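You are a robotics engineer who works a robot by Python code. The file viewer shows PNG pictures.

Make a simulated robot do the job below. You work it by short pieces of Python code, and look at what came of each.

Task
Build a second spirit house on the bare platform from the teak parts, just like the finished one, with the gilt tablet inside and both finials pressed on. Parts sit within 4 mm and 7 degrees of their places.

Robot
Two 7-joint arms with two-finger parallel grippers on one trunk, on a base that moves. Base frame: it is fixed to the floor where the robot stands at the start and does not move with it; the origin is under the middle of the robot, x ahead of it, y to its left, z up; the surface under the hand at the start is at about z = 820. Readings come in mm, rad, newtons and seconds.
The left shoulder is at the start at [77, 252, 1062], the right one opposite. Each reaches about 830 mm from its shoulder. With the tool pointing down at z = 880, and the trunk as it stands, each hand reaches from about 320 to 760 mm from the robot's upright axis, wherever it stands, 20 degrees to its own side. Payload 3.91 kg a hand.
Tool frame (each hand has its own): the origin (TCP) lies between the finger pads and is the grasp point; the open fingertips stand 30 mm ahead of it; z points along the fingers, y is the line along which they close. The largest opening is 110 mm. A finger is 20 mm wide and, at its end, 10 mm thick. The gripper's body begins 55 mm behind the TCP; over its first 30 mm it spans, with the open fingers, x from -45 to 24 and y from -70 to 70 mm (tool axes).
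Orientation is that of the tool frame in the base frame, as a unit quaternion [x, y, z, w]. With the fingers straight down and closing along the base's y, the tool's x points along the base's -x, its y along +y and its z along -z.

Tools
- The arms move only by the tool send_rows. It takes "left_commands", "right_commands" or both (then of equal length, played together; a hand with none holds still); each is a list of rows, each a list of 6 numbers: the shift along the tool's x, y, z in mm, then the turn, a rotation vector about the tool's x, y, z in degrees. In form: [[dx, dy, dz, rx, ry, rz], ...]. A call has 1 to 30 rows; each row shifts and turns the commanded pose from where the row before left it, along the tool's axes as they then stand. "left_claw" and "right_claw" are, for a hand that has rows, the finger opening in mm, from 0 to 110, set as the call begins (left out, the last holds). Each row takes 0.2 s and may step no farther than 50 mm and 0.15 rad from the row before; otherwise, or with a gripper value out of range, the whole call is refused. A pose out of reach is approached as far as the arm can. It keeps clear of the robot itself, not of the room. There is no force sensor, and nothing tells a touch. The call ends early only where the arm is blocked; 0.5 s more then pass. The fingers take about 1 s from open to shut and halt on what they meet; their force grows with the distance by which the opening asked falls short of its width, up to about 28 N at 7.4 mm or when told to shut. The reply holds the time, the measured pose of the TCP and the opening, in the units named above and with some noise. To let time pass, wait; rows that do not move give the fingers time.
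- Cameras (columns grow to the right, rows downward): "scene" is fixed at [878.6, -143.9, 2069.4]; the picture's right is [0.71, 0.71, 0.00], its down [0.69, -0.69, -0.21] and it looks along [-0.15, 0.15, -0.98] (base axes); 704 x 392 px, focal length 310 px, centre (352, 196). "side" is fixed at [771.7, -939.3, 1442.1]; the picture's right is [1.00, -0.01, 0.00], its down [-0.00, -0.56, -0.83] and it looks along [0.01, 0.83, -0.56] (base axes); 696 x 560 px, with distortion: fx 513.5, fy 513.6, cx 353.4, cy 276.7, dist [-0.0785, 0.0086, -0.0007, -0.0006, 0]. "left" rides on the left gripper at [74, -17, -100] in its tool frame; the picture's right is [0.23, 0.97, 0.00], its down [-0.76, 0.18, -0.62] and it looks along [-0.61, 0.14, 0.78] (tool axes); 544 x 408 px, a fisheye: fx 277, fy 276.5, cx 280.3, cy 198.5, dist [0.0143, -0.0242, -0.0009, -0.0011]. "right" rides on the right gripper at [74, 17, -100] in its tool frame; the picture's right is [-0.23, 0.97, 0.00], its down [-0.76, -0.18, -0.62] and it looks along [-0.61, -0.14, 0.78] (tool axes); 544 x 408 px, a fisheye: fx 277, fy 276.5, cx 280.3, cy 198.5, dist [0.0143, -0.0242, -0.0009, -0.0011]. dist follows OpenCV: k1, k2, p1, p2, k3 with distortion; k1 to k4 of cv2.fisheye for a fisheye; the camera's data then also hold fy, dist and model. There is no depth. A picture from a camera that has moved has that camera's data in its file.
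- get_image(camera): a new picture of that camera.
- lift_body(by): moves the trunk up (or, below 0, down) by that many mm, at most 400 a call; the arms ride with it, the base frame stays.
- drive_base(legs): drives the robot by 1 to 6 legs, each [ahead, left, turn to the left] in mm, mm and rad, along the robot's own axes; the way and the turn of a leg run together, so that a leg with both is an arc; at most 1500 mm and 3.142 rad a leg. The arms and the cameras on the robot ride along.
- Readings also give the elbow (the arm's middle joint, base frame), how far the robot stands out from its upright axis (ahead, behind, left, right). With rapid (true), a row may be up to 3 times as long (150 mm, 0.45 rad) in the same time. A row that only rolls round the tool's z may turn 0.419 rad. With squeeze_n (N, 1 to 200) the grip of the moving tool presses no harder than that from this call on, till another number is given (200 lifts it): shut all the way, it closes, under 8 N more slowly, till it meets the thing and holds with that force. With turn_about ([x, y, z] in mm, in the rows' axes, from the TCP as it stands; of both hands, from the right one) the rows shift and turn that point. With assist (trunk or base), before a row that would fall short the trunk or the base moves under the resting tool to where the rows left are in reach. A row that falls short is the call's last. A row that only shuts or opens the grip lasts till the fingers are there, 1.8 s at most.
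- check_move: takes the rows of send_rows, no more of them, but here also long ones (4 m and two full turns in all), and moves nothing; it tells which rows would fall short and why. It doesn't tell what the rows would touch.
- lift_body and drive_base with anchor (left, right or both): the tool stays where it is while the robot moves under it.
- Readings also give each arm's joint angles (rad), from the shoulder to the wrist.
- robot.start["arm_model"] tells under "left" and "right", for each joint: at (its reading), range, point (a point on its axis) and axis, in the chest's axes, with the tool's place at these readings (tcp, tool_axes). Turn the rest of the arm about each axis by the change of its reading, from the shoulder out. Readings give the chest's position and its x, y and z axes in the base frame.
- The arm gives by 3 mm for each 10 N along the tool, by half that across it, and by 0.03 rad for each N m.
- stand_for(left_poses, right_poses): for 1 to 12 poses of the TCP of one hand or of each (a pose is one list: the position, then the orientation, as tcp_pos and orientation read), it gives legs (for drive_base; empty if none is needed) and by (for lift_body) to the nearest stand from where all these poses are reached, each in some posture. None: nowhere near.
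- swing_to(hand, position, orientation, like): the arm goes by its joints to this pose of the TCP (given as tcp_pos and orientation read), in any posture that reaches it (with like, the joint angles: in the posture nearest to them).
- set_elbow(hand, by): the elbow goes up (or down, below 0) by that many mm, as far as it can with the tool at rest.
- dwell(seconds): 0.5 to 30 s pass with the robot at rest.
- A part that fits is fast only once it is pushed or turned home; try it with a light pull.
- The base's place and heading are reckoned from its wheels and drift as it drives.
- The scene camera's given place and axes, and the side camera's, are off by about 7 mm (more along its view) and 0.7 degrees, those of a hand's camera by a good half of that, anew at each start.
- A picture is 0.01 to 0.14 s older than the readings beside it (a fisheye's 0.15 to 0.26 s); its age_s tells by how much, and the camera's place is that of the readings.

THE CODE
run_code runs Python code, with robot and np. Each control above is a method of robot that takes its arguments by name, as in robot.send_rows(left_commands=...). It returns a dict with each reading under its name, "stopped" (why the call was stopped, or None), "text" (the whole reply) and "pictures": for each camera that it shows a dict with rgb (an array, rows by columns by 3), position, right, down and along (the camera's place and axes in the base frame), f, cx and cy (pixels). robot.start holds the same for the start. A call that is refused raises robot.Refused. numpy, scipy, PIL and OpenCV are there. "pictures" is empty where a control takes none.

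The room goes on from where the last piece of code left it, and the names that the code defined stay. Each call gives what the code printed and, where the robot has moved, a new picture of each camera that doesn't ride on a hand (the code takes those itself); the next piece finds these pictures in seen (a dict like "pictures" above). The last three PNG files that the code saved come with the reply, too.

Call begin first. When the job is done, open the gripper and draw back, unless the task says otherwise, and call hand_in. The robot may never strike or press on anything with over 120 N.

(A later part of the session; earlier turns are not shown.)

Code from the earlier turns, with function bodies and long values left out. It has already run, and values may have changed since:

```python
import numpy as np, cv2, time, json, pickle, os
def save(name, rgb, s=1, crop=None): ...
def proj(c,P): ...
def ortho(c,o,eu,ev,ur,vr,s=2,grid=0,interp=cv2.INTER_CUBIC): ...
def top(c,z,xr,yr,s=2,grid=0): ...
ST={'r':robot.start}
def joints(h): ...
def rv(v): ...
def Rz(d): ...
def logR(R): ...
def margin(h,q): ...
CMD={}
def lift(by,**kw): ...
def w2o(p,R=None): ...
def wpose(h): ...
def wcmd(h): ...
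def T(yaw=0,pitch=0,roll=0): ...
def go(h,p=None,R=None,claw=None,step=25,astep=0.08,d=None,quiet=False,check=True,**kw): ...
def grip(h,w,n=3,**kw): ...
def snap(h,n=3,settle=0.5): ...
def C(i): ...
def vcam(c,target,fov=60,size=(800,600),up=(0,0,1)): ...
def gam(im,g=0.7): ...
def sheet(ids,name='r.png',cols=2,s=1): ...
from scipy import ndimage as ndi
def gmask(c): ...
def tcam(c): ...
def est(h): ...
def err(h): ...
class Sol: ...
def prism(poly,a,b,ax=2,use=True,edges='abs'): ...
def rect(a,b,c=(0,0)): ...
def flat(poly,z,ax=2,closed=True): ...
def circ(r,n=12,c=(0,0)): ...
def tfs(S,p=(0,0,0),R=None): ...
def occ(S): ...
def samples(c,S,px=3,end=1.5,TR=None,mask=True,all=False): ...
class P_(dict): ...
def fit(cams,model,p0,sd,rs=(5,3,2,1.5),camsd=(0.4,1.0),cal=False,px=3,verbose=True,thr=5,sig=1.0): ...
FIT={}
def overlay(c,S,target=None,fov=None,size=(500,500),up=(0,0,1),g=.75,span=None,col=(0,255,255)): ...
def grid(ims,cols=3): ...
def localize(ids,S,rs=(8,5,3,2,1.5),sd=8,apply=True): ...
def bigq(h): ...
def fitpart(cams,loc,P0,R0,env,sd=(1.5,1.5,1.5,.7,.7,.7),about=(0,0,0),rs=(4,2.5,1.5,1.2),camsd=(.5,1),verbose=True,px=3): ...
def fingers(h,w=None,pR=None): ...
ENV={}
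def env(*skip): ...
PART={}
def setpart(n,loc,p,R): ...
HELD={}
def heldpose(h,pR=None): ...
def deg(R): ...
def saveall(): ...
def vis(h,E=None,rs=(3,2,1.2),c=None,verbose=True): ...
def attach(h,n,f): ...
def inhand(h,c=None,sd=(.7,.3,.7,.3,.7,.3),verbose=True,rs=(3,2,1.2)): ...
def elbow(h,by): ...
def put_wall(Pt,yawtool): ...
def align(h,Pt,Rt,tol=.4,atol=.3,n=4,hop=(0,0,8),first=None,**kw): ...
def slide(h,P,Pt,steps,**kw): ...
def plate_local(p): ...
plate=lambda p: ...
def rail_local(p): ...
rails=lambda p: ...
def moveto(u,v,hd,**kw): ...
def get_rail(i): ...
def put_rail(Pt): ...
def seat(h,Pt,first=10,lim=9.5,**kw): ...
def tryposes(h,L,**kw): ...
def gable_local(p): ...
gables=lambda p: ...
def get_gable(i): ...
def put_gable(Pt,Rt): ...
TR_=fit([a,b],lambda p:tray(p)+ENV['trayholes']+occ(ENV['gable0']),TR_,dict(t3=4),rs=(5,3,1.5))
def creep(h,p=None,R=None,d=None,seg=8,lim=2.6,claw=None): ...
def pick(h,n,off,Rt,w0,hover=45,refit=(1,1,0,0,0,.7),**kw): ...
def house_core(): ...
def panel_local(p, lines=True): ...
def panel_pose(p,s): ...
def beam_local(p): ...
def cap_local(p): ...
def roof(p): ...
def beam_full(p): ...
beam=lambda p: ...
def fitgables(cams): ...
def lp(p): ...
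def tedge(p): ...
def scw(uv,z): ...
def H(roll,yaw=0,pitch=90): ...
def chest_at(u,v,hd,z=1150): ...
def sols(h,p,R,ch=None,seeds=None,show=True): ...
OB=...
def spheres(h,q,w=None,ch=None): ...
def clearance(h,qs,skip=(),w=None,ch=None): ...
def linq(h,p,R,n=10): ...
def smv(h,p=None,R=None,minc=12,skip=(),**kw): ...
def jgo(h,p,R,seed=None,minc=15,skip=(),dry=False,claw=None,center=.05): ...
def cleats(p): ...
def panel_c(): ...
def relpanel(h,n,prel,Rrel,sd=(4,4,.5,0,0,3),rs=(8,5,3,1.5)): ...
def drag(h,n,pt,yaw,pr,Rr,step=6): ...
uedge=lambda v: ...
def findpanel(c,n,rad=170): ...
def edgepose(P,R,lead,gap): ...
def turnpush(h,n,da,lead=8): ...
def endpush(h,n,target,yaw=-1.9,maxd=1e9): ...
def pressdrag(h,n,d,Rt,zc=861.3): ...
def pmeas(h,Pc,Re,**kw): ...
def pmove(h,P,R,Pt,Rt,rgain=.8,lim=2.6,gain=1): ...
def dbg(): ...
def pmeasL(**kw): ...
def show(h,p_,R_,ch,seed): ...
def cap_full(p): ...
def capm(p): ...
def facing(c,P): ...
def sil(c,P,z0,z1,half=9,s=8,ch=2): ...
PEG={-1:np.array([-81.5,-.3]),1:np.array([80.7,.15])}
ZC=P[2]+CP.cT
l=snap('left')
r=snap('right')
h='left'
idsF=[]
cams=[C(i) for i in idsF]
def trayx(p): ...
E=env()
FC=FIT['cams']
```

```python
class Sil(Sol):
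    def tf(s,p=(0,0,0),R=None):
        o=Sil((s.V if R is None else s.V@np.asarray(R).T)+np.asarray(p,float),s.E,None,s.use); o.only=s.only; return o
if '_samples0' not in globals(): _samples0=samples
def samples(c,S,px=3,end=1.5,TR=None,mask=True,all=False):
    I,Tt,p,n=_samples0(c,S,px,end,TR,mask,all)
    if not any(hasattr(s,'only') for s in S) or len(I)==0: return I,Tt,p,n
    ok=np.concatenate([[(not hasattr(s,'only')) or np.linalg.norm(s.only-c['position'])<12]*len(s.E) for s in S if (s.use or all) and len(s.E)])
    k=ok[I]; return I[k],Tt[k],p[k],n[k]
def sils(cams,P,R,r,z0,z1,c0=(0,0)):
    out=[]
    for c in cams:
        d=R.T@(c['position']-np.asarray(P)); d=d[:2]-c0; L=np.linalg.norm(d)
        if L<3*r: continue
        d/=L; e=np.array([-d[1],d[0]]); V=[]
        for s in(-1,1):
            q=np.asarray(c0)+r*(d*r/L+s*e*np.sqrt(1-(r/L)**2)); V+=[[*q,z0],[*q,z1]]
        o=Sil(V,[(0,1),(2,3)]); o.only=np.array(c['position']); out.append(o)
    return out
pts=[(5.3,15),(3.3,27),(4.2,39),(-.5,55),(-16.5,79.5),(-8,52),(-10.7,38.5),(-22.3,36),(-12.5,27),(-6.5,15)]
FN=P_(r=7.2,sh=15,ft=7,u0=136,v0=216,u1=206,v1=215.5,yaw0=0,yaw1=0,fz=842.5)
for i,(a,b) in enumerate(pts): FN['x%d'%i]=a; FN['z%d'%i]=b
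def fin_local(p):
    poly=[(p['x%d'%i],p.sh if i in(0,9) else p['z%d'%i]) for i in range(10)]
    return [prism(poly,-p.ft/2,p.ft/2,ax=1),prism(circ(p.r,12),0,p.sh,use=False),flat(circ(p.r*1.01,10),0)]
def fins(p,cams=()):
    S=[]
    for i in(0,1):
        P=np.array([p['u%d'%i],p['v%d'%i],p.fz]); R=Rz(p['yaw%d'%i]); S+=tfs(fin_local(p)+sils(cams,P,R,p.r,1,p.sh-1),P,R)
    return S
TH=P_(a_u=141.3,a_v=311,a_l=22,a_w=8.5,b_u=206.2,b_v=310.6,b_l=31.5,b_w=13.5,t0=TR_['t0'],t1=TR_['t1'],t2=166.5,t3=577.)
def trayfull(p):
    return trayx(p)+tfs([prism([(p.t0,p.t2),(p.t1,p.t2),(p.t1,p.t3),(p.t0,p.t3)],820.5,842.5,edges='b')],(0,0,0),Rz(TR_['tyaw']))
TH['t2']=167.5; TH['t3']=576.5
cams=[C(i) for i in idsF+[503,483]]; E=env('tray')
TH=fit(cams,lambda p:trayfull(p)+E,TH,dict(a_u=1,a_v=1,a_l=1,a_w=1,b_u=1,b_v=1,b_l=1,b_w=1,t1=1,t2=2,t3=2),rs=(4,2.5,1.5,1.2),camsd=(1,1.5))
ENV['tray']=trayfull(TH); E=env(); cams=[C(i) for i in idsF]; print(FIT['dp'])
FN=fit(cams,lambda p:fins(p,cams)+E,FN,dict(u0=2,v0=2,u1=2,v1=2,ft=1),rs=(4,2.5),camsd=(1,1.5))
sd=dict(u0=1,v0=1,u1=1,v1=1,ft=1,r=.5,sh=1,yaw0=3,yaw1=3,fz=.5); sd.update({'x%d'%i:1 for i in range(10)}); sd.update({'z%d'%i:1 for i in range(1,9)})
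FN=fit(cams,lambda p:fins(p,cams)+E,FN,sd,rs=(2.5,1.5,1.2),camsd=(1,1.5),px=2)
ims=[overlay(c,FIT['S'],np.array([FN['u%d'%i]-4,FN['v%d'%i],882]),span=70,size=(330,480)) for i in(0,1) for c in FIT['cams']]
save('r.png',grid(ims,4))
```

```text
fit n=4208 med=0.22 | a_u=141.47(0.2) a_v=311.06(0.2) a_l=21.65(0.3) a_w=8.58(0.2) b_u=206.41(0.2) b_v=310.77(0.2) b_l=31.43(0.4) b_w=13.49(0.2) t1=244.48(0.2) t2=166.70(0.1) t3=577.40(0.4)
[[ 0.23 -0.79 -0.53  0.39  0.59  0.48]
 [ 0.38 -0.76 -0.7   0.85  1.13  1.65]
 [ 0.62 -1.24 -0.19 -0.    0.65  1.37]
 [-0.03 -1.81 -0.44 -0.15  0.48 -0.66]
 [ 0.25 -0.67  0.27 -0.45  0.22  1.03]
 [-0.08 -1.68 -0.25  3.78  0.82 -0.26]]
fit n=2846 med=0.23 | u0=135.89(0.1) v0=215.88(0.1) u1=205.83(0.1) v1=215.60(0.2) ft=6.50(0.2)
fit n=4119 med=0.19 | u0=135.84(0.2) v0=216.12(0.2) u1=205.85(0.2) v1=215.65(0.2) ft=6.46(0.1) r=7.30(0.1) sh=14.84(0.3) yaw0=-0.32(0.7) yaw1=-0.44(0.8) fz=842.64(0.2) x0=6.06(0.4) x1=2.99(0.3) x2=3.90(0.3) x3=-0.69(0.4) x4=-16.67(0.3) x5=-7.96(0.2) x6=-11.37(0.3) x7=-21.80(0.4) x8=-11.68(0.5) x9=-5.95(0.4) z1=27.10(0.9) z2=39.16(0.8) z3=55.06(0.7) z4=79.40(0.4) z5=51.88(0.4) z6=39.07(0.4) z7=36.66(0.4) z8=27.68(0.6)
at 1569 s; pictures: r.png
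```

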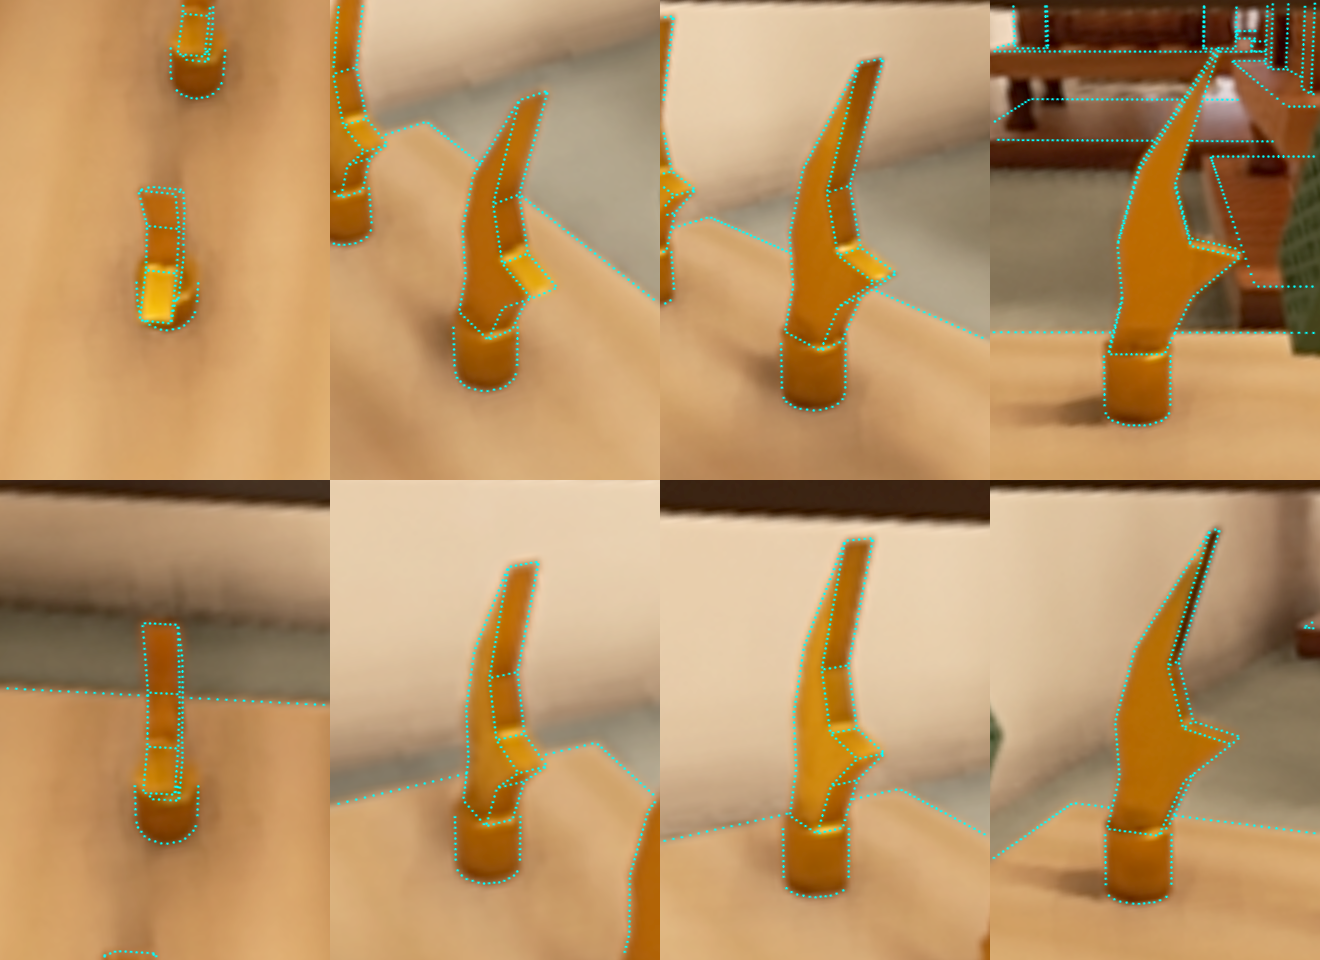

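```python
FL=fin_local(FN)
for i in(0,1): setpart('fin%d'%i,FL,[FN['u%d'%i],FN['v%d'%i],842.6],Rz(-.37))
saveall()
smv(h,np.array([140,300,975.]),T(-120,15),minc=12)
elbow(h,70); CMD[h]=w2o(*est(h))
loc,P,R=PART['fin0']; Rg=R@T(180)
qs=linq(h,P+[0,0,135],Rg,6); print(qs[-1],clearance(h,qs))
smv(h,P+[0,0,135],Rg,minc=12,claw=34); bigq(h)
f=vis(h); save('r.png',overlay(f,env(),P+[0,0,30],span=260,size=(800,600),up=(1,0,0)))
```

```text
l [138.81 300.22 974.7 ] q [ 1.59  1.   -1.05  1.1   1.56 -1.73 -1.76] clear ('fins', (30, 'tip'))
elbow None [-0.05 -0.64 -1.02] [-0.07 -0.12 -0.05]
l q [ 2.03  1.03 -1.84  1.1   1.96 -1.48 -1.81] elbow [-135.67  409.5  1199.4 ]
[ 2.08  0.94 -1.85  1.38  1.68 -1.42 -2.46] [('fins', (16, 'tip')), ('eaves', (41, 'body')), ('wallB', (46, 'cam'))]
l [135.7  214.89 978.6 ] q [ 2.06  0.94 -1.85  1.38  1.68 -1.42 -2.46] clear ('fins', (16, 'tip'))
l q [ 2.06  0.94 -1.85  1.38  1.68 -1.42 -2.46] elbow [-119.83  385.76 1210.6 ]
vis 509 n 709 med 0.25 dp [ 1.06 -0.37 -0.58  1.6  -0.82  0.61] vs cmd [ 0.34 -0.48 -0.08] [-0.03 -0.1   0.18]
at 1578 s; pictures: scene, side, r.png
```

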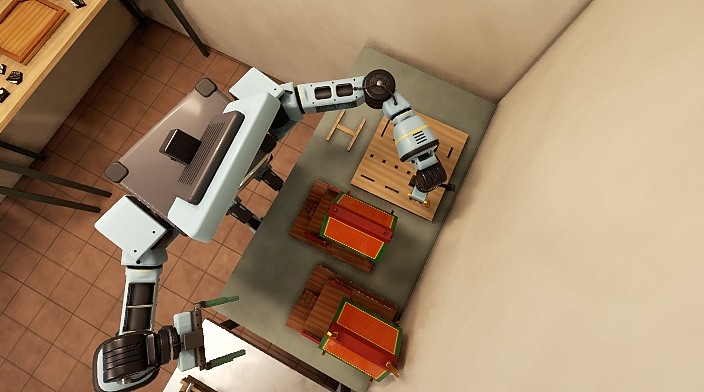

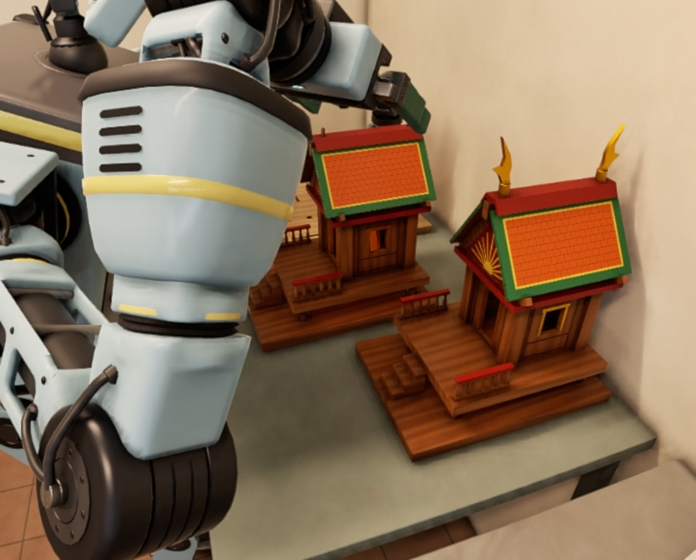

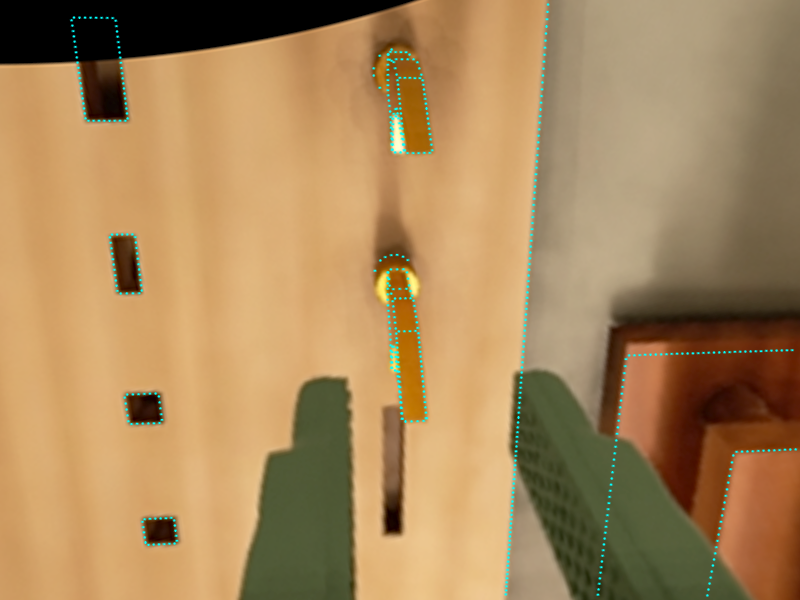

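```python
OFF=np.array([0,0,45.6])
creep(h,P+OFF+[0,0,45],Rg,seg=15,lim=3); f=vis(h)
creep(h,P+OFF+[0,0,6],Rg,seg=13,lim=3); f=vis(h)
creep(h,P+OFF,Rg,lim=3); f=vis(h)
print(R.T@(f['tp']-P),deg(f['tR']@Rg.T))
save('r.png',overlay(f,env(),P+[0,0,25],span=120,size=(800,600),up=(0,0,1)))
```

```text
vis 510 n 579 med 0.22 dp [-0.21 -0.79  1.01  1.4  -0.29  1.  ] vs cmd [-0.44  0.57  0.41] [-0.08 -0.11 -0.23]
vis 511 n 520 med 0.23 dp [-0.01 -1.18  0.86  0.7  -0.39  0.77] vs cmd [-0.75 -0.07 -0.07] [-0.1  -0.12 -0.23]
vis 512 n 524 med 0.24 dp [ 0.17 -0.38  0.91  0.76 -0.62  0.82] vs cmd [ 0.23  0.28 -0.33] [0.14 0.08 0.13]
[ 0.23  0.28 45.27] [0.14 0.08 0.13]
at 1591 s; pictures: scene, side, r.png
```

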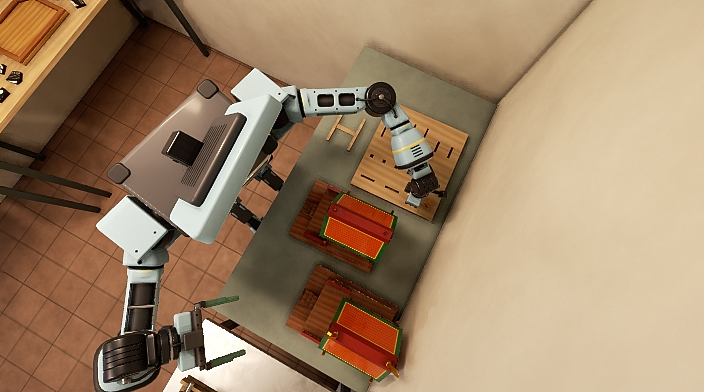

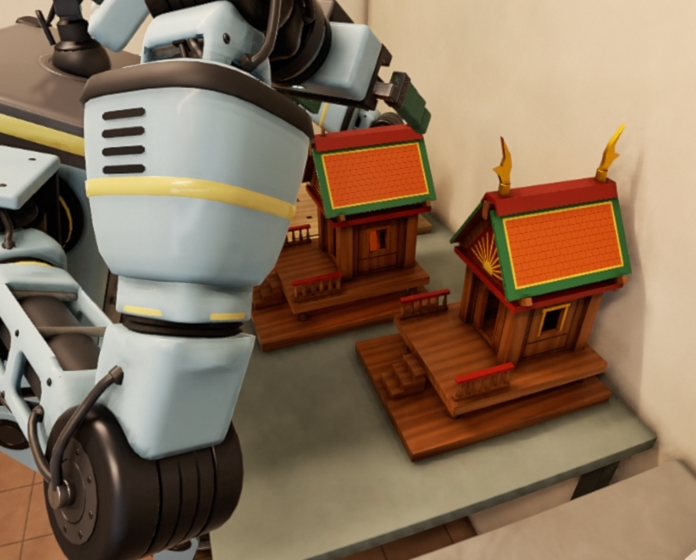

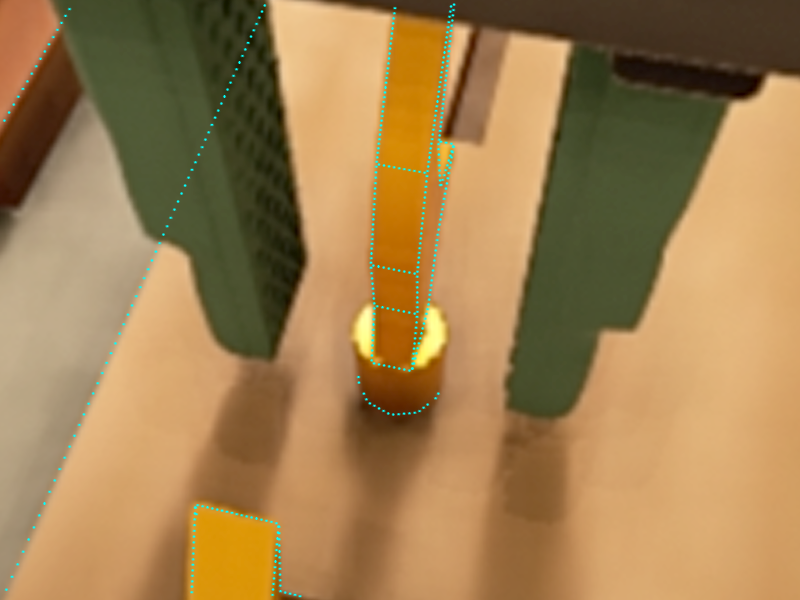

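```python
w=grip(h,10,4,squeeze_n=200); print('width',w,*err(h))
assert w<11.5
w=grip(h,0,3); print('width',w,*err(h))
attach(h,'fin0',f); print(HELD[h][1])
for dz in (3,4,6,8):
    go(h,d=[0,0,dz],step=2,quiet=True,check=False); print(dz,*err(h),ST['r']['left_opening'])
c=snap(h); save('r.png',gam(vcam(c,P+[0,0,25],35,(800,600))['rgb']))
```

```text
width 10.3 [ 0.02  0.44 -1.03] [ 0.09  0.1  -0.03]
width 6.6 [ 0.38  0.34 -0.36] [ 0.07  0.05 -0.03]
[-0.17  0.39 45.27]
3 [ 0.4  0.9 -1.1] [0.07 0.04 0.  ] 6.6
4 [ 0.72 -0.21 -1.37] [0.09 0.05 0.  ] 6.6
6 [ 0.46 -0.46 -0.58] [0.02 0.06 0.  ] 6.6
8 [-0.14  0.62  0.54] [0.06 0.08 0.05] 6.6
at 1598 s; pictures: scene, side, r.png
```

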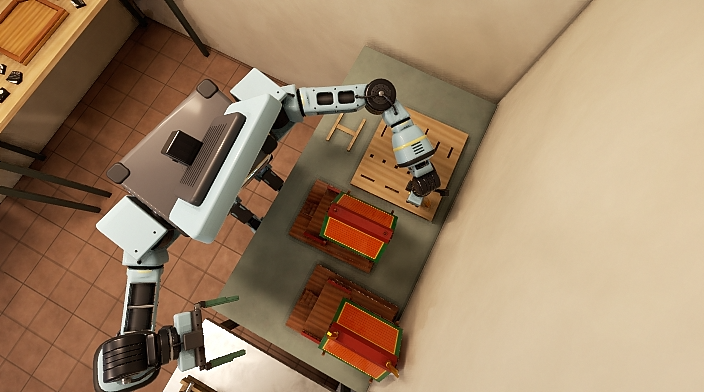

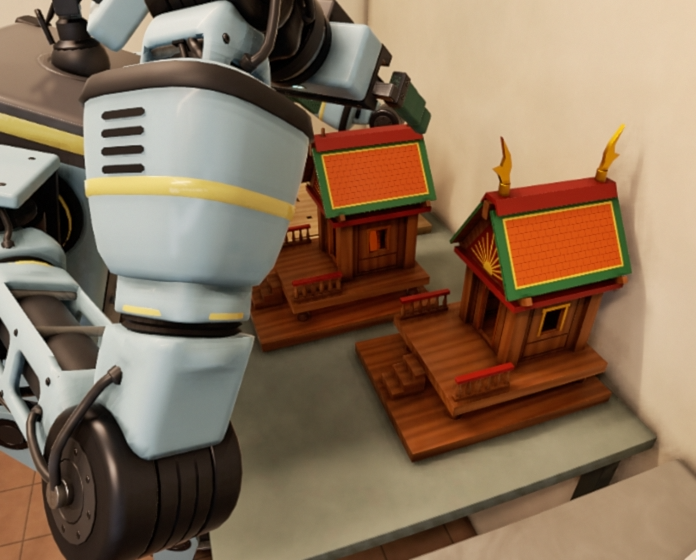

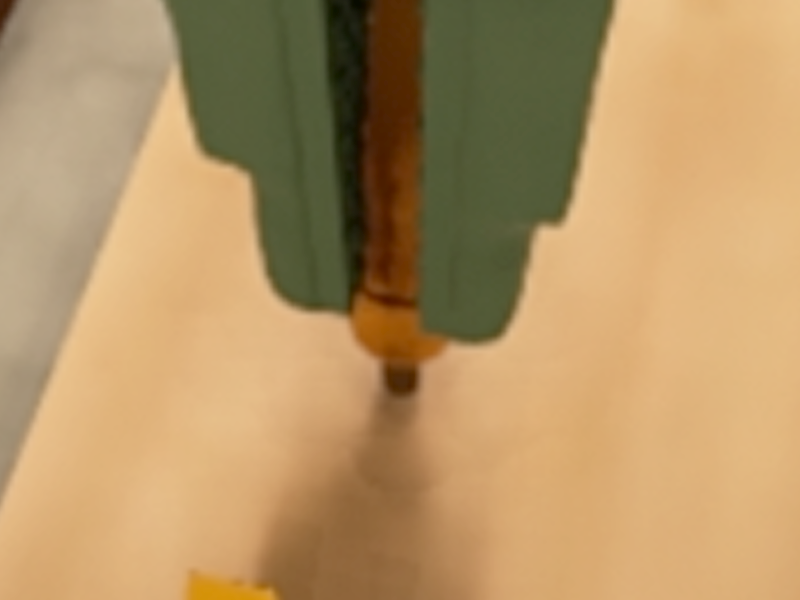

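```python
OB['fins']=([182,205,800],[215,228,924])
go(h,d=[0,0,30],step=8,quiet=True)
p2,R2,t=inhand(h,sd=(.7,.3,.7,.3,1,.3)); print(p2,deg(R2@HELD[h][2].T))
smv(h,np.array([125,235,1040.]),T(-175),minc=10,step=15)
smv(h,np.array([110,230,1160.]),T(-90),minc=25,step=15); bigq(h)
qs=linq(h,np.array([85,120,1245.]),T(0),6); print([margin(h,x).min().round(2) for x in qs],clearance(h,qs))
for p_,R_ in (([20,-120,1222.],T(70,45)),([35,-105,1215.],T(70,48)),([45,-100,1210.],T(75,50))):
    qs=linq('right',np.array(p_),R_,8); print(qs[-1],min(margin('right',x).min() for x in qs).round(2),clearance('right',qs))
```

```text
numpy/_core/fromnumeric.py:3860: RuntimeWarning: Mean of empty slice.
  return _methods._mean(a, axis=axis, dtype=dtype,
numpy/_core/_methods.py:144: RuntimeWarning: invalid value encountered in scalar divide
  ret = ret.dtype.type(ret / rcount)
fit n=0 med=nan | x=0.00(0.7) y=0.00(0.3) z=0.00(0.7) rx=0.00(0.3) ry=0.00(1.0) rz=0.00(0.3)
[-0.17  0.39 45.27] [0. 0. 0.]
l [ 124.4   234.32 1040.4 ] q [ 2.2   1.   -1.84  1.43  1.72 -1.55 -2.39] clear ('fins', (36, 'tip'))
l [ 110.92  230.18 1160.2 ] q [ 2.47  0.95 -1.88  1.38  1.84 -1.75 -0.9 ] clear ('wallB', (65, 'cam'))
l q [ 2.47  0.95 -1.88  1.38  1.84 -1.75 -0.9 ] elbow [-143.98  390.57 1288.8 ]
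[np.float64(0.24), np.float64(0.23), np.float64(0.23), np.float64(0.22), np.float64(0.21), np.float64(0.21)] [('ridge', (90, 'tip')), ('roof', (99, 'held')), ('wallB', (101, 'body'))]
[ 1.82  0.15 -0.81  1.39  1.54 -1.52 -0.31] 0.4 [('mfin', (53, 'finger')), ('ridge', (58, 'tip')), ('mroof', (78, 'tip'))]
[ 1.8   0.12 -0.81  1.35  1.52 -1.46 -0.34] 0.4 [('ridge', (41, 'tip')), ('mfin', (52, 'tip')), ('mroof', (72, 'cam'))]
[ 1.79  0.08 -0.79  1.25  1.57 -1.46 -0.49] 0.41 [('mfin', (36, 'forearm')), ('ridge', (38, 'tip')), ('mroof', (52, 'cam'))]
at 1607 s; pictures: scene, side
```

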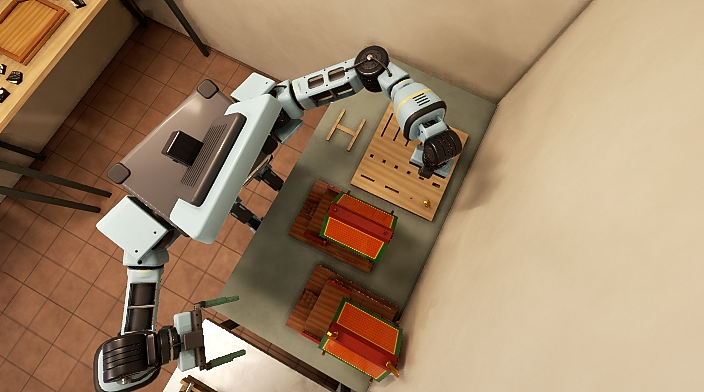

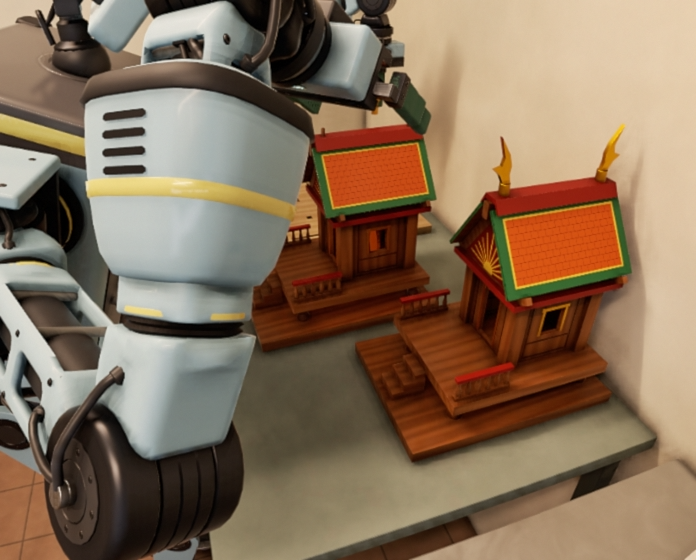

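```python
smv(h,np.array([85,120,1245.]),T(0),minc=25,step=15)
smv(h,np.array([81,0,1242.]),T(0),minc=15,step=12); bigq(h)
smv('right',np.array([-70,-190,1300.]),T(58,48),minc=50)
smv('right',np.array([15,-120,1222.]),T(66,45),minc=40); bigq('right')
l=snap('left',n=5); r=snap('right',n=5); p=localize([l['id'],r['id']],env()); print(l['id'],r['id'],FIT['dp'])
save('c.png',np.hstack([l['rgb'],r['rgb']]))
save('r.png',np.hstack([gam(vcam(c,np.array([81,0,1195.]),f_,(600,700))['rgb']) for c,f_ in zip(FIT['cams'],(30,22))]))
```

```text
l [  85.79  120.49 1245.4 ] q [ 2.62  0.68 -1.93  1.3   2.04 -1.8   0.84] clear ('ridge', (90, 'tip'))
l [  80.74   -0.01 1240.7 ] q [ 2.55  0.4  -1.9   1.15  2.1  -1.75  0.96] clear ('ridge', (24, 'held'))
l q [ 2.55  0.4  -1.9   1.15  2.1  -1.75  0.96] elbow [-110.65  232.55 1363.3 ]
r [ -70.74 -191.46 1298.2 ] q [ 1.86  0.4  -0.67  1.78  1.61 -1.6   0.1 ] clear ('mfin', (89, 'tip'))
r [  14.43 -119.97 1219.8 ] q [ 1.8   0.18 -0.82  1.47  1.5  -1.5  -0.21] clear ('ridge', (55, 'tip'))
r q [ 1.8   0.18 -0.82  1.47  1.5  -1.5  -0.21] elbow [-216.52 -412.47 1163.6 ]
fit n=1869 med=0.19 | u=-1.18(0.4) v=0.66(0.3) yaw=-0.11(0.0) z=0.39(0.3)
515 516 [[-0.41 -0.16 -0.33  1.85  1.64 -0.02]
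 [ 0.41  0.16  0.09  0.28  0.06 -0.22]]
at 1621 s; pictures: scene, side, c.png, r.png
```

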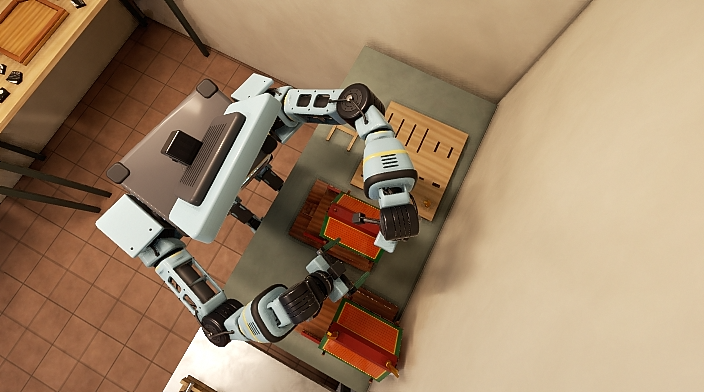

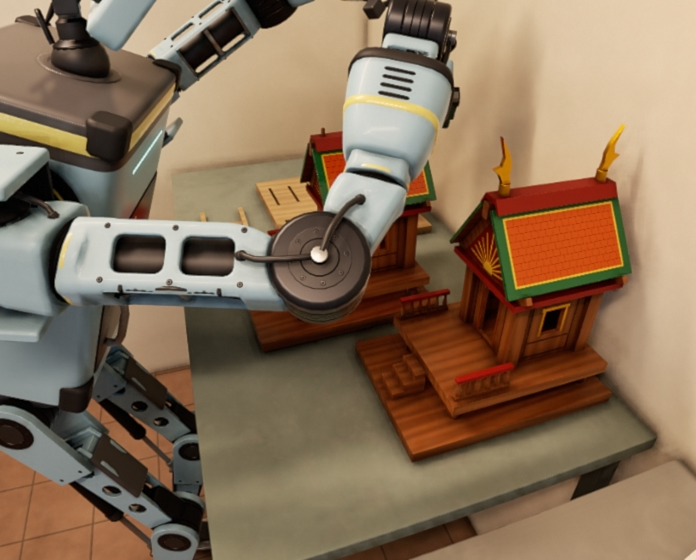

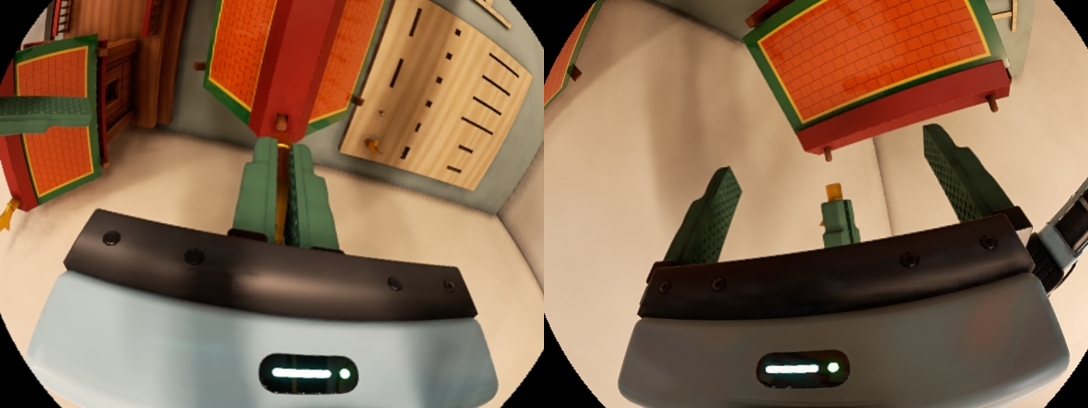

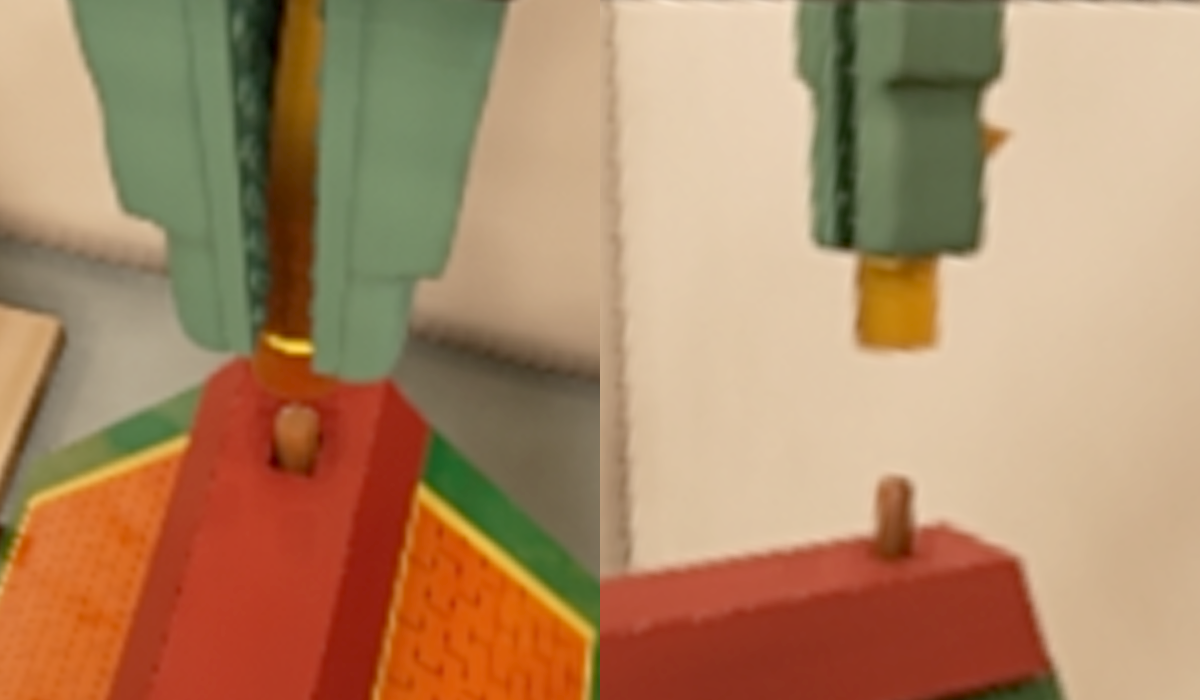

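```python
def unmask(c,P,R):
    m=gmask(c); V=np.array([[9*np.cos(a),9*np.sin(a),z] for a in np.arange(0,6.28,.4) for z in(-40,6)])@R.T+P
    cv2.fillPoly(m,[cv2.convexHull(proj(c,V).astype(np.int32))],1); c['mask']=m; return c
def inhandF(c):
    n,p,R=HELD[h]; t=tcam(c); t['raw']=c['raw']; P,Rw=c['tp']+c['tR']@p,c['tR']@R; t['mask']=unmask(c,P,Rw)['mask']
    loc=[prism(circ(FN.r,12),0,FN.sh,use=False),flat(circ(FN.r*1.004,24),0)]
    p2,R2=fitpart([t],loc,p,R,fingers(h,c['raw']['st'][h+'_opening'],(np.zeros(3),np.eye(3)))[:2],sd=(.5,.7,.5,0,0,0),camsd=None,rs=(2.5,1.5,1.2),px=1); return p2,t
for i in (513,514):
    p2,t=inhandF(C(i)); print(i,p2)
save('a.png',overlay(t,FIT['S'],p2,span=40,size=(500,500),up=(0,0,-1)))
def finmeas(s,cams=None,show=True):
    cams=cams or [snap('left',n=5),snap('right',n=5,settle=0)]
    E=env('pegs')+sils(cams,np.zeros(3),np.eye(3),3.1,1158.5,1169.5,PEG[s])+[prism(circ(3,8,PEG[k]),1148.8,1171.2,use=False) for k in(-1,1)]
    P0,R0=heldpose(h,(cams[0]['tp'],cams[0]['tR'])); unmask(cams[0],P0,R0)
    E=E+fingers(h,pR=(cams[0]['tp'],cams[0]['tR']))[:2]+occ(tfs(FL,P0,R0))
    fit(cams,lambda p:E,P_(),{},rs=(3,2,1.2),camsd=(1,1.5),verbose=False); fl,fr=FIT['cams']
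    Pl,Rl=heldpose(h,(fl['tp'],fl['tR'])); pg=np.r_[PEG[s],0]
    # right camera: outlines of socket and peg, both about the peg's axis
    zb=Pl[2]; a,b,e,_=sil(fr,pg,zb+2.5,zb+11,half=13); o=dict(sock=(a+b)/2,sw=b-a)
    if zb>1166: a,b,e,_=sil(fr,pg,1160,min(zb-2,1168),half=6); o.update(peg=(a+b)/2,pw=b-a)
    col=ortho(fr,pg+e*o['sock'],e,[0,0,1],(4,6.3),(zb-5,zb+5),8).astype(float).mean(1); g=np.linalg.norm(np.gradient(ndi.gaussian_filter1d(col,2,axis=0),axis=0),axis=1); zr=zb+5-np.argmax(g)/8
    dv=Pl[1]-PEG[s][1]; de=o['sock']-o.get('peg',0); du=(de-e[1]*dv)/e[0]
    print('pic',cams[0]['id'],'med %.2f'%FIT['med'],'left: d',Pl-np.r_[PEG[s],ZC],'rot',deg(Rl@(Rz(180) if s>0 else np.eye(3)).T),'| right',{k:round(v,2) for k,v in o.items()},'edge z-ZC %.1f'%(zr-ZC),'=> du %.2f dv %.2f'%(du,dv),'give',err(h)[0])
    FIT['S']=E+tfs(FL,Pl,Rl)
    if show: save('r.png',np.hstack([overlay(fl,FIT['S'],pg+[0,0,1172],span=60,size=(560,560)),ortho(fr,pg,e,[0,0,1],(-20,20),(1150,1190),14,grid=5)]))
    return np.array([du,dv,Pl[2]-ZC]),Rl
d,Rl=finmeas(1,[C(515),C(516)])
```

```text
fit n=0 med=nan | x=0.00(0.5) y=0.00(0.7) z=0.00(0.5)
513 [-0.17  0.39 45.27]
fit n=0 med=nan | x=0.00(0.5) y=0.00(0.7) z=0.00(0.5)
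514 [-0.17  0.39 45.27]
pic 515 med 0.18 left: d [ 0.6  -0.47 38.38] rot [ 0.48  0.28 -0.  ] | right {'sock': np.float64(1.23), 'sw': np.float64(14.27), 'peg': np.float64(0.85), 'pw': np.float64(6.77)} edge z-ZC 37.8 => du 0.17 dv -0.47 give [-0.45 -0.25 -0.16]
at 1621 s; pictures: a.png, r.png
```

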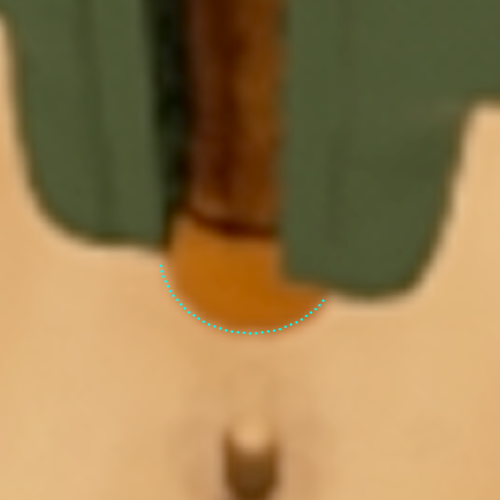

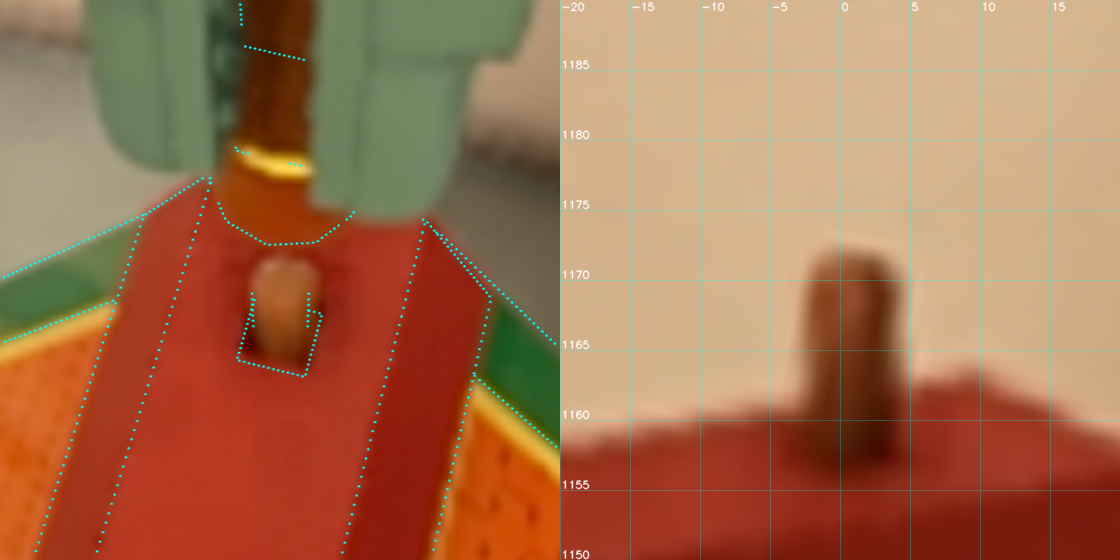

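```python
def inhandF(c):
    n,p,R=HELD[h]; t=tcam(c); t['raw']=c['raw']; P,Rw=c['tp']+c['tR']@p,c['tR']@R; t['mask']=unmask(c,P,Rw)['mask']
    loc=[prism(circ(FN.r*.97,12),0,FN.sh,use=False)]+[flat([(FN.r*1.012*np.cos(a+b),FN.r*1.012*np.sin(a+b)) for a in np.arange(10)*np.pi/5],0) for b in(0,np.pi/15,2*np.pi/15)]
    p2,R2=fitpart([t],loc,p,R,fingers(h,c['raw']['st'][h+'_opening'],(np.zeros(3),np.eye(3)))[:2],sd=(.7,.7,.3,0,0,0),camsd=None,rs=(2.5,1.5,1.2),px=1); return p2,t
ps=[]
for i in (513,514):
    p2,t=inhandF(C(i)); print(i,p2); ps.append(p2)
def pegleft(fl,s):
    "peg's axis from the holding camera: centroid of its colour against the red cap"
    pg=np.r_[PEG[s],0]; e,d=facing(fl,pg); im=ortho(fl,pg,e,[0,0,1],(-7,7),(1159,1169),8).astype(float)
    pr=(im[...,1]/(im[...,0]+5)).mean(0); x=np.arange(len(pr))/8-7; bg=np.median(np.r_[pr[:12],pr[-12:]]); w=np.clip((pr-bg)/(np.percentile(pr,85)-bg),0,1); w[w<.15]=0
    return (x*w).sum()/w.sum(),w.sum()/8,e,im
fl=FIT0=None
d,Rl=finmeas(1,[C(515),C(516)],show=False); fl,fr=FIT['cams']
x,w,e,im=pegleft(fl,1); print(x,w,e,'sil',sil(fl,np.r_[PEG[1],0],1160,1168,half=6)[:2])
er=facing(fr,np.r_[PEG[1],0])[0]; print(er,'peg offset',np.linalg.solve([e[:2],er[:2]],[x,.85]))
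save('r.png',ortho(fl,np.r_[PEG[1],0],e,[0,0,1],(-12,12),(1148,1200),14,grid=5))
```

```text
fit n=44 med=0.13 | x=0.36(0.2) y=-0.43(0.2) z=0.04(0.3)
513 [ 0.2  -0.04 45.31]
fit n=43 med=0.11 | x=0.21(0.2) y=-0.36(0.2) z=0.02(0.3)
514 [ 0.05  0.04 45.29]
pic 515 med 0.18 left: d [ 0.6  -0.47 38.38] rot [ 0.48  0.28 -0.  ] | right {'sock': np.float64(1.23), 'sw': np.float64(14.27), 'peg': np.float64(0.85), 'pw': np.float64(6.77)} edge z-ZC 37.8 => du 0.17 dv -0.47 give [-0.45 -0.25 -0.16]
0.2602760483582032 6.3414444129307075 [ 0.25 -0.97  0.  ] sil (np.float64(-2.923753640264382), np.float64(3.8741717539441876))
[ 0.87 -0.5   0.  ] peg offset [ 0.97 -0.02]
at 1621 s; pictures: r.png
```

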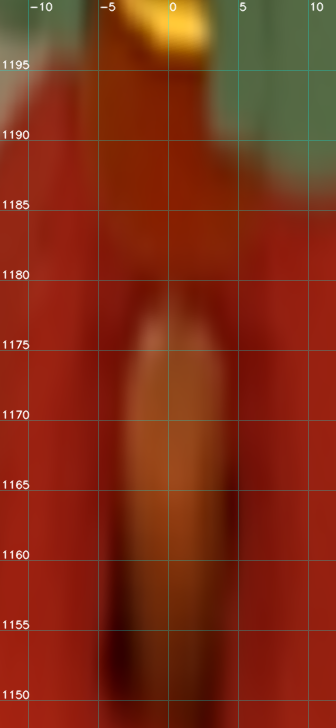

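```python
HELD[h]=(HELD[h][0],np.mean(ps,0),HELD[h][2])
def finmeas(s,cams=None,show=True):
    cams=cams or [snap('left',n=5),snap('right',n=5,settle=0)]
    E=env(); P0,R0=heldpose(h,(cams[0]['tp'],cams[0]['tR']))
    E=E+fingers(h,pR=(cams[0]['tp'],cams[0]['tR']))[:2]+occ(tfs(FL,P0,R0))
    fit(cams,lambda p:E,P_(),{},rs=(3,2,1.2),camsd=(1,1.5),verbose=False); fl,fr=FIT['cams']
    Pl,Rl=heldpose(h,(fl['tp'],fl['tR'])); pg=np.r_[PEG[s],0]; zb=Pl[2]
    a,b,er,_=sil(fr,pg,zb+3,zb+11,half=12); sr=(a+b)/2; sw=b-a
    if zb>1168: a,b,_,_=sil(fr,pg,1161,min(zb-3,1168),half=6); PO['r']=(a+b)/2
    el,dl=facing(fl,pg)
    if zb>1184:
        x,w,_,_=pegleft(fl,s); a,b,_,_=sil(fl,pg,1160,1168,half=6); PO['l']=(x+(a+b)/2)/2; print('  left peg',x,(a+b)/2,w,b-a)
    sl=(Pl-pg)@el; d=np.linalg.solve([el[:2],er[:2]],[sl-PO['l'],sr-PO['r']])
    col=ortho(fr,pg+er*sr,er,[0,0,1],(4,6.3),(zb-5,zb+5),8).astype(float).mean(1); g=np.linalg.norm(np.gradient(ndi.gaussian_filter1d(col,2,axis=0),axis=0),axis=1); zr=zb+5-np.argmax(g)/8
    print('pic',cams[0]['id'],'med %.2f'%FIT['med'],'| left sock %.2f peg %.2f | right sock %.2f peg %.2f w %.1f'%(sl,PO['l'],sr,PO['r'],sw),'=> d',d,'z %.1f (edge %.1f)'%(zb-ZC,zr-ZC),'rot',deg(Rl@(Rz(180) if s>0 else np.eye(3)).T),'give',err(h)[0])
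    FIT['S']=E+tfs(FL,Pl,Rl)
    if show: save('r.png',np.hstack([overlay(fl,FIT['S'],pg+[0,0,1172],span=60,size=(560,560)),ortho(fr,pg,er,[0,0,1],(-20,20),(1150,1190),14,grid=5)]))
    return np.r_[d,zb-ZC],Rl
PO={}
d,Rl=finmeas(1,[C(515),C(516)],show=False)
pc,Rc=wcmd(h); dR=rv(.8*logR(Rz(180)@Rl.T)); Pl=pc+Rc@HELD[h][1]
creep(h,Pl+[-d[0],-d[1],30-d[2]]+dR@(pc-Pl),dR@Rc)
d,Rl=finmeas(1,show=False)
creep(h,d=[-d[0]*.8,-d[1]*.8,18-d[2]])
d,Rl=finmeas(1)
```

```text
left peg 0.27320216388599833 0.494996106508067 6.336180260699454 6.779178792107789
pic 515 med 0.18 | left sock 0.94 peg 0.38 | right sock 1.25 peg 0.85 w 14.3 => d [ 0.16 -0.53] z 38.4 (edge 37.7) rot [ 0.49  0.29 -0.  ] give [-0.45 -0.25 -0.16]
  left peg 0.48542157014611265 0.521282940372398 6.625139668324419 6.746108528630991
pic 517 med 0.19 | left sock 0.75 peg 0.50 | right sock 1.68 peg 0.86 w 14.7 => d [ 0.93 -0.03] z 30.1 (edge 29.1) rot [ 0.03  0.08 -0.  ] give [ 0.32 -0.68 -0.35]
pic 519 med 0.20 | left sock 0.09 peg 0.50 | right sock 0.39 peg 0.88 w 14.8 => d [-0.37  0.34] z 18.5 (edge 17.7) rot [ 0.02  0.08 -0.01] give [-0.11  0.01  0.67]
at 1626 s; pictures: scene, side, r.png
```

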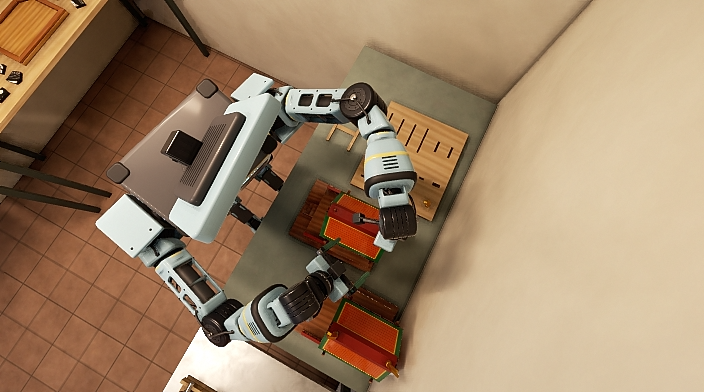

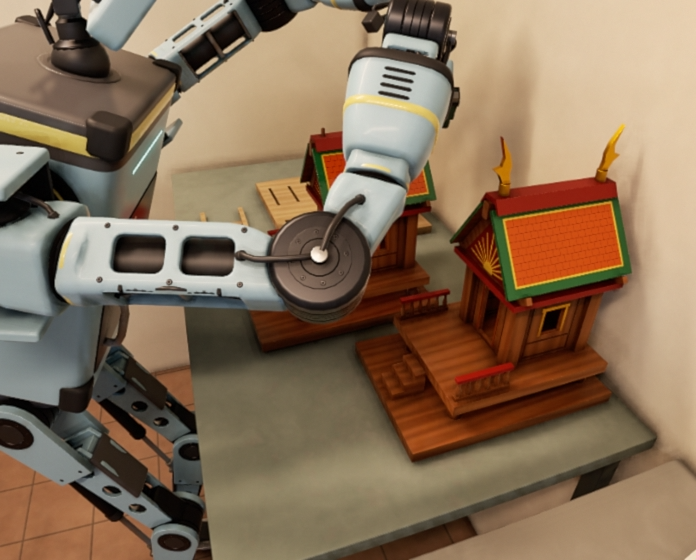

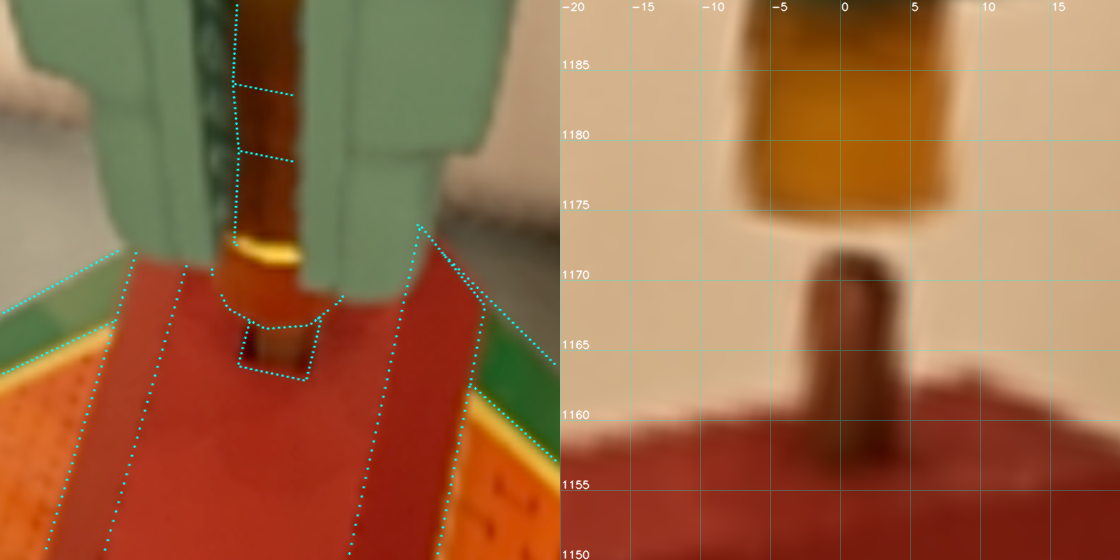

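```python
go(h,d=[.25,-.22,-2.8],step=2,quiet=True,check=False); d,Rl=finmeas(1,show=False)
assert np.hypot(d[0],d[1])<.75
for dz in (2.5,2.5):
    z0=d[2]; go(h,d=[-d[0]*.5,-d[1]*.5,-dz],step=2,quiet=True,check=False); d,Rl=finmeas(1)
    if z0-d[2]<dz-1.5: print('lags'); break
```

```text
pic 521 med 0.19 | left sock 0.16 peg 0.50 | right sock 0.44 peg 0.87 w 14.5 => d [-0.34  0.27] z 15.6 (edge 14.6) rot [ 0.03  0.07 -0.01] give [-1.03 -0.07  0.41]
pic 523 med 0.20 | left sock 0.15 peg 0.50 | right sock 0.44 peg 0.86 w 14.5 => d [-0.31  0.29] z 12.8 (edge 11.4) rot [ 0.01  0.07 -0.01] give [-0.73  0.89  0.21]
pic 525 med 0.20 | left sock 1.06 peg 0.50 | right sock 1.20 peg 0.86 w 14.4 => d [ 0.09 -0.55] z 10.8 (edge 9.5) rot [ 0.01  0.07 -0.01] give [-0.36 -0.7   1.04]
at 1630 s; pictures: scene, side, r.png
```

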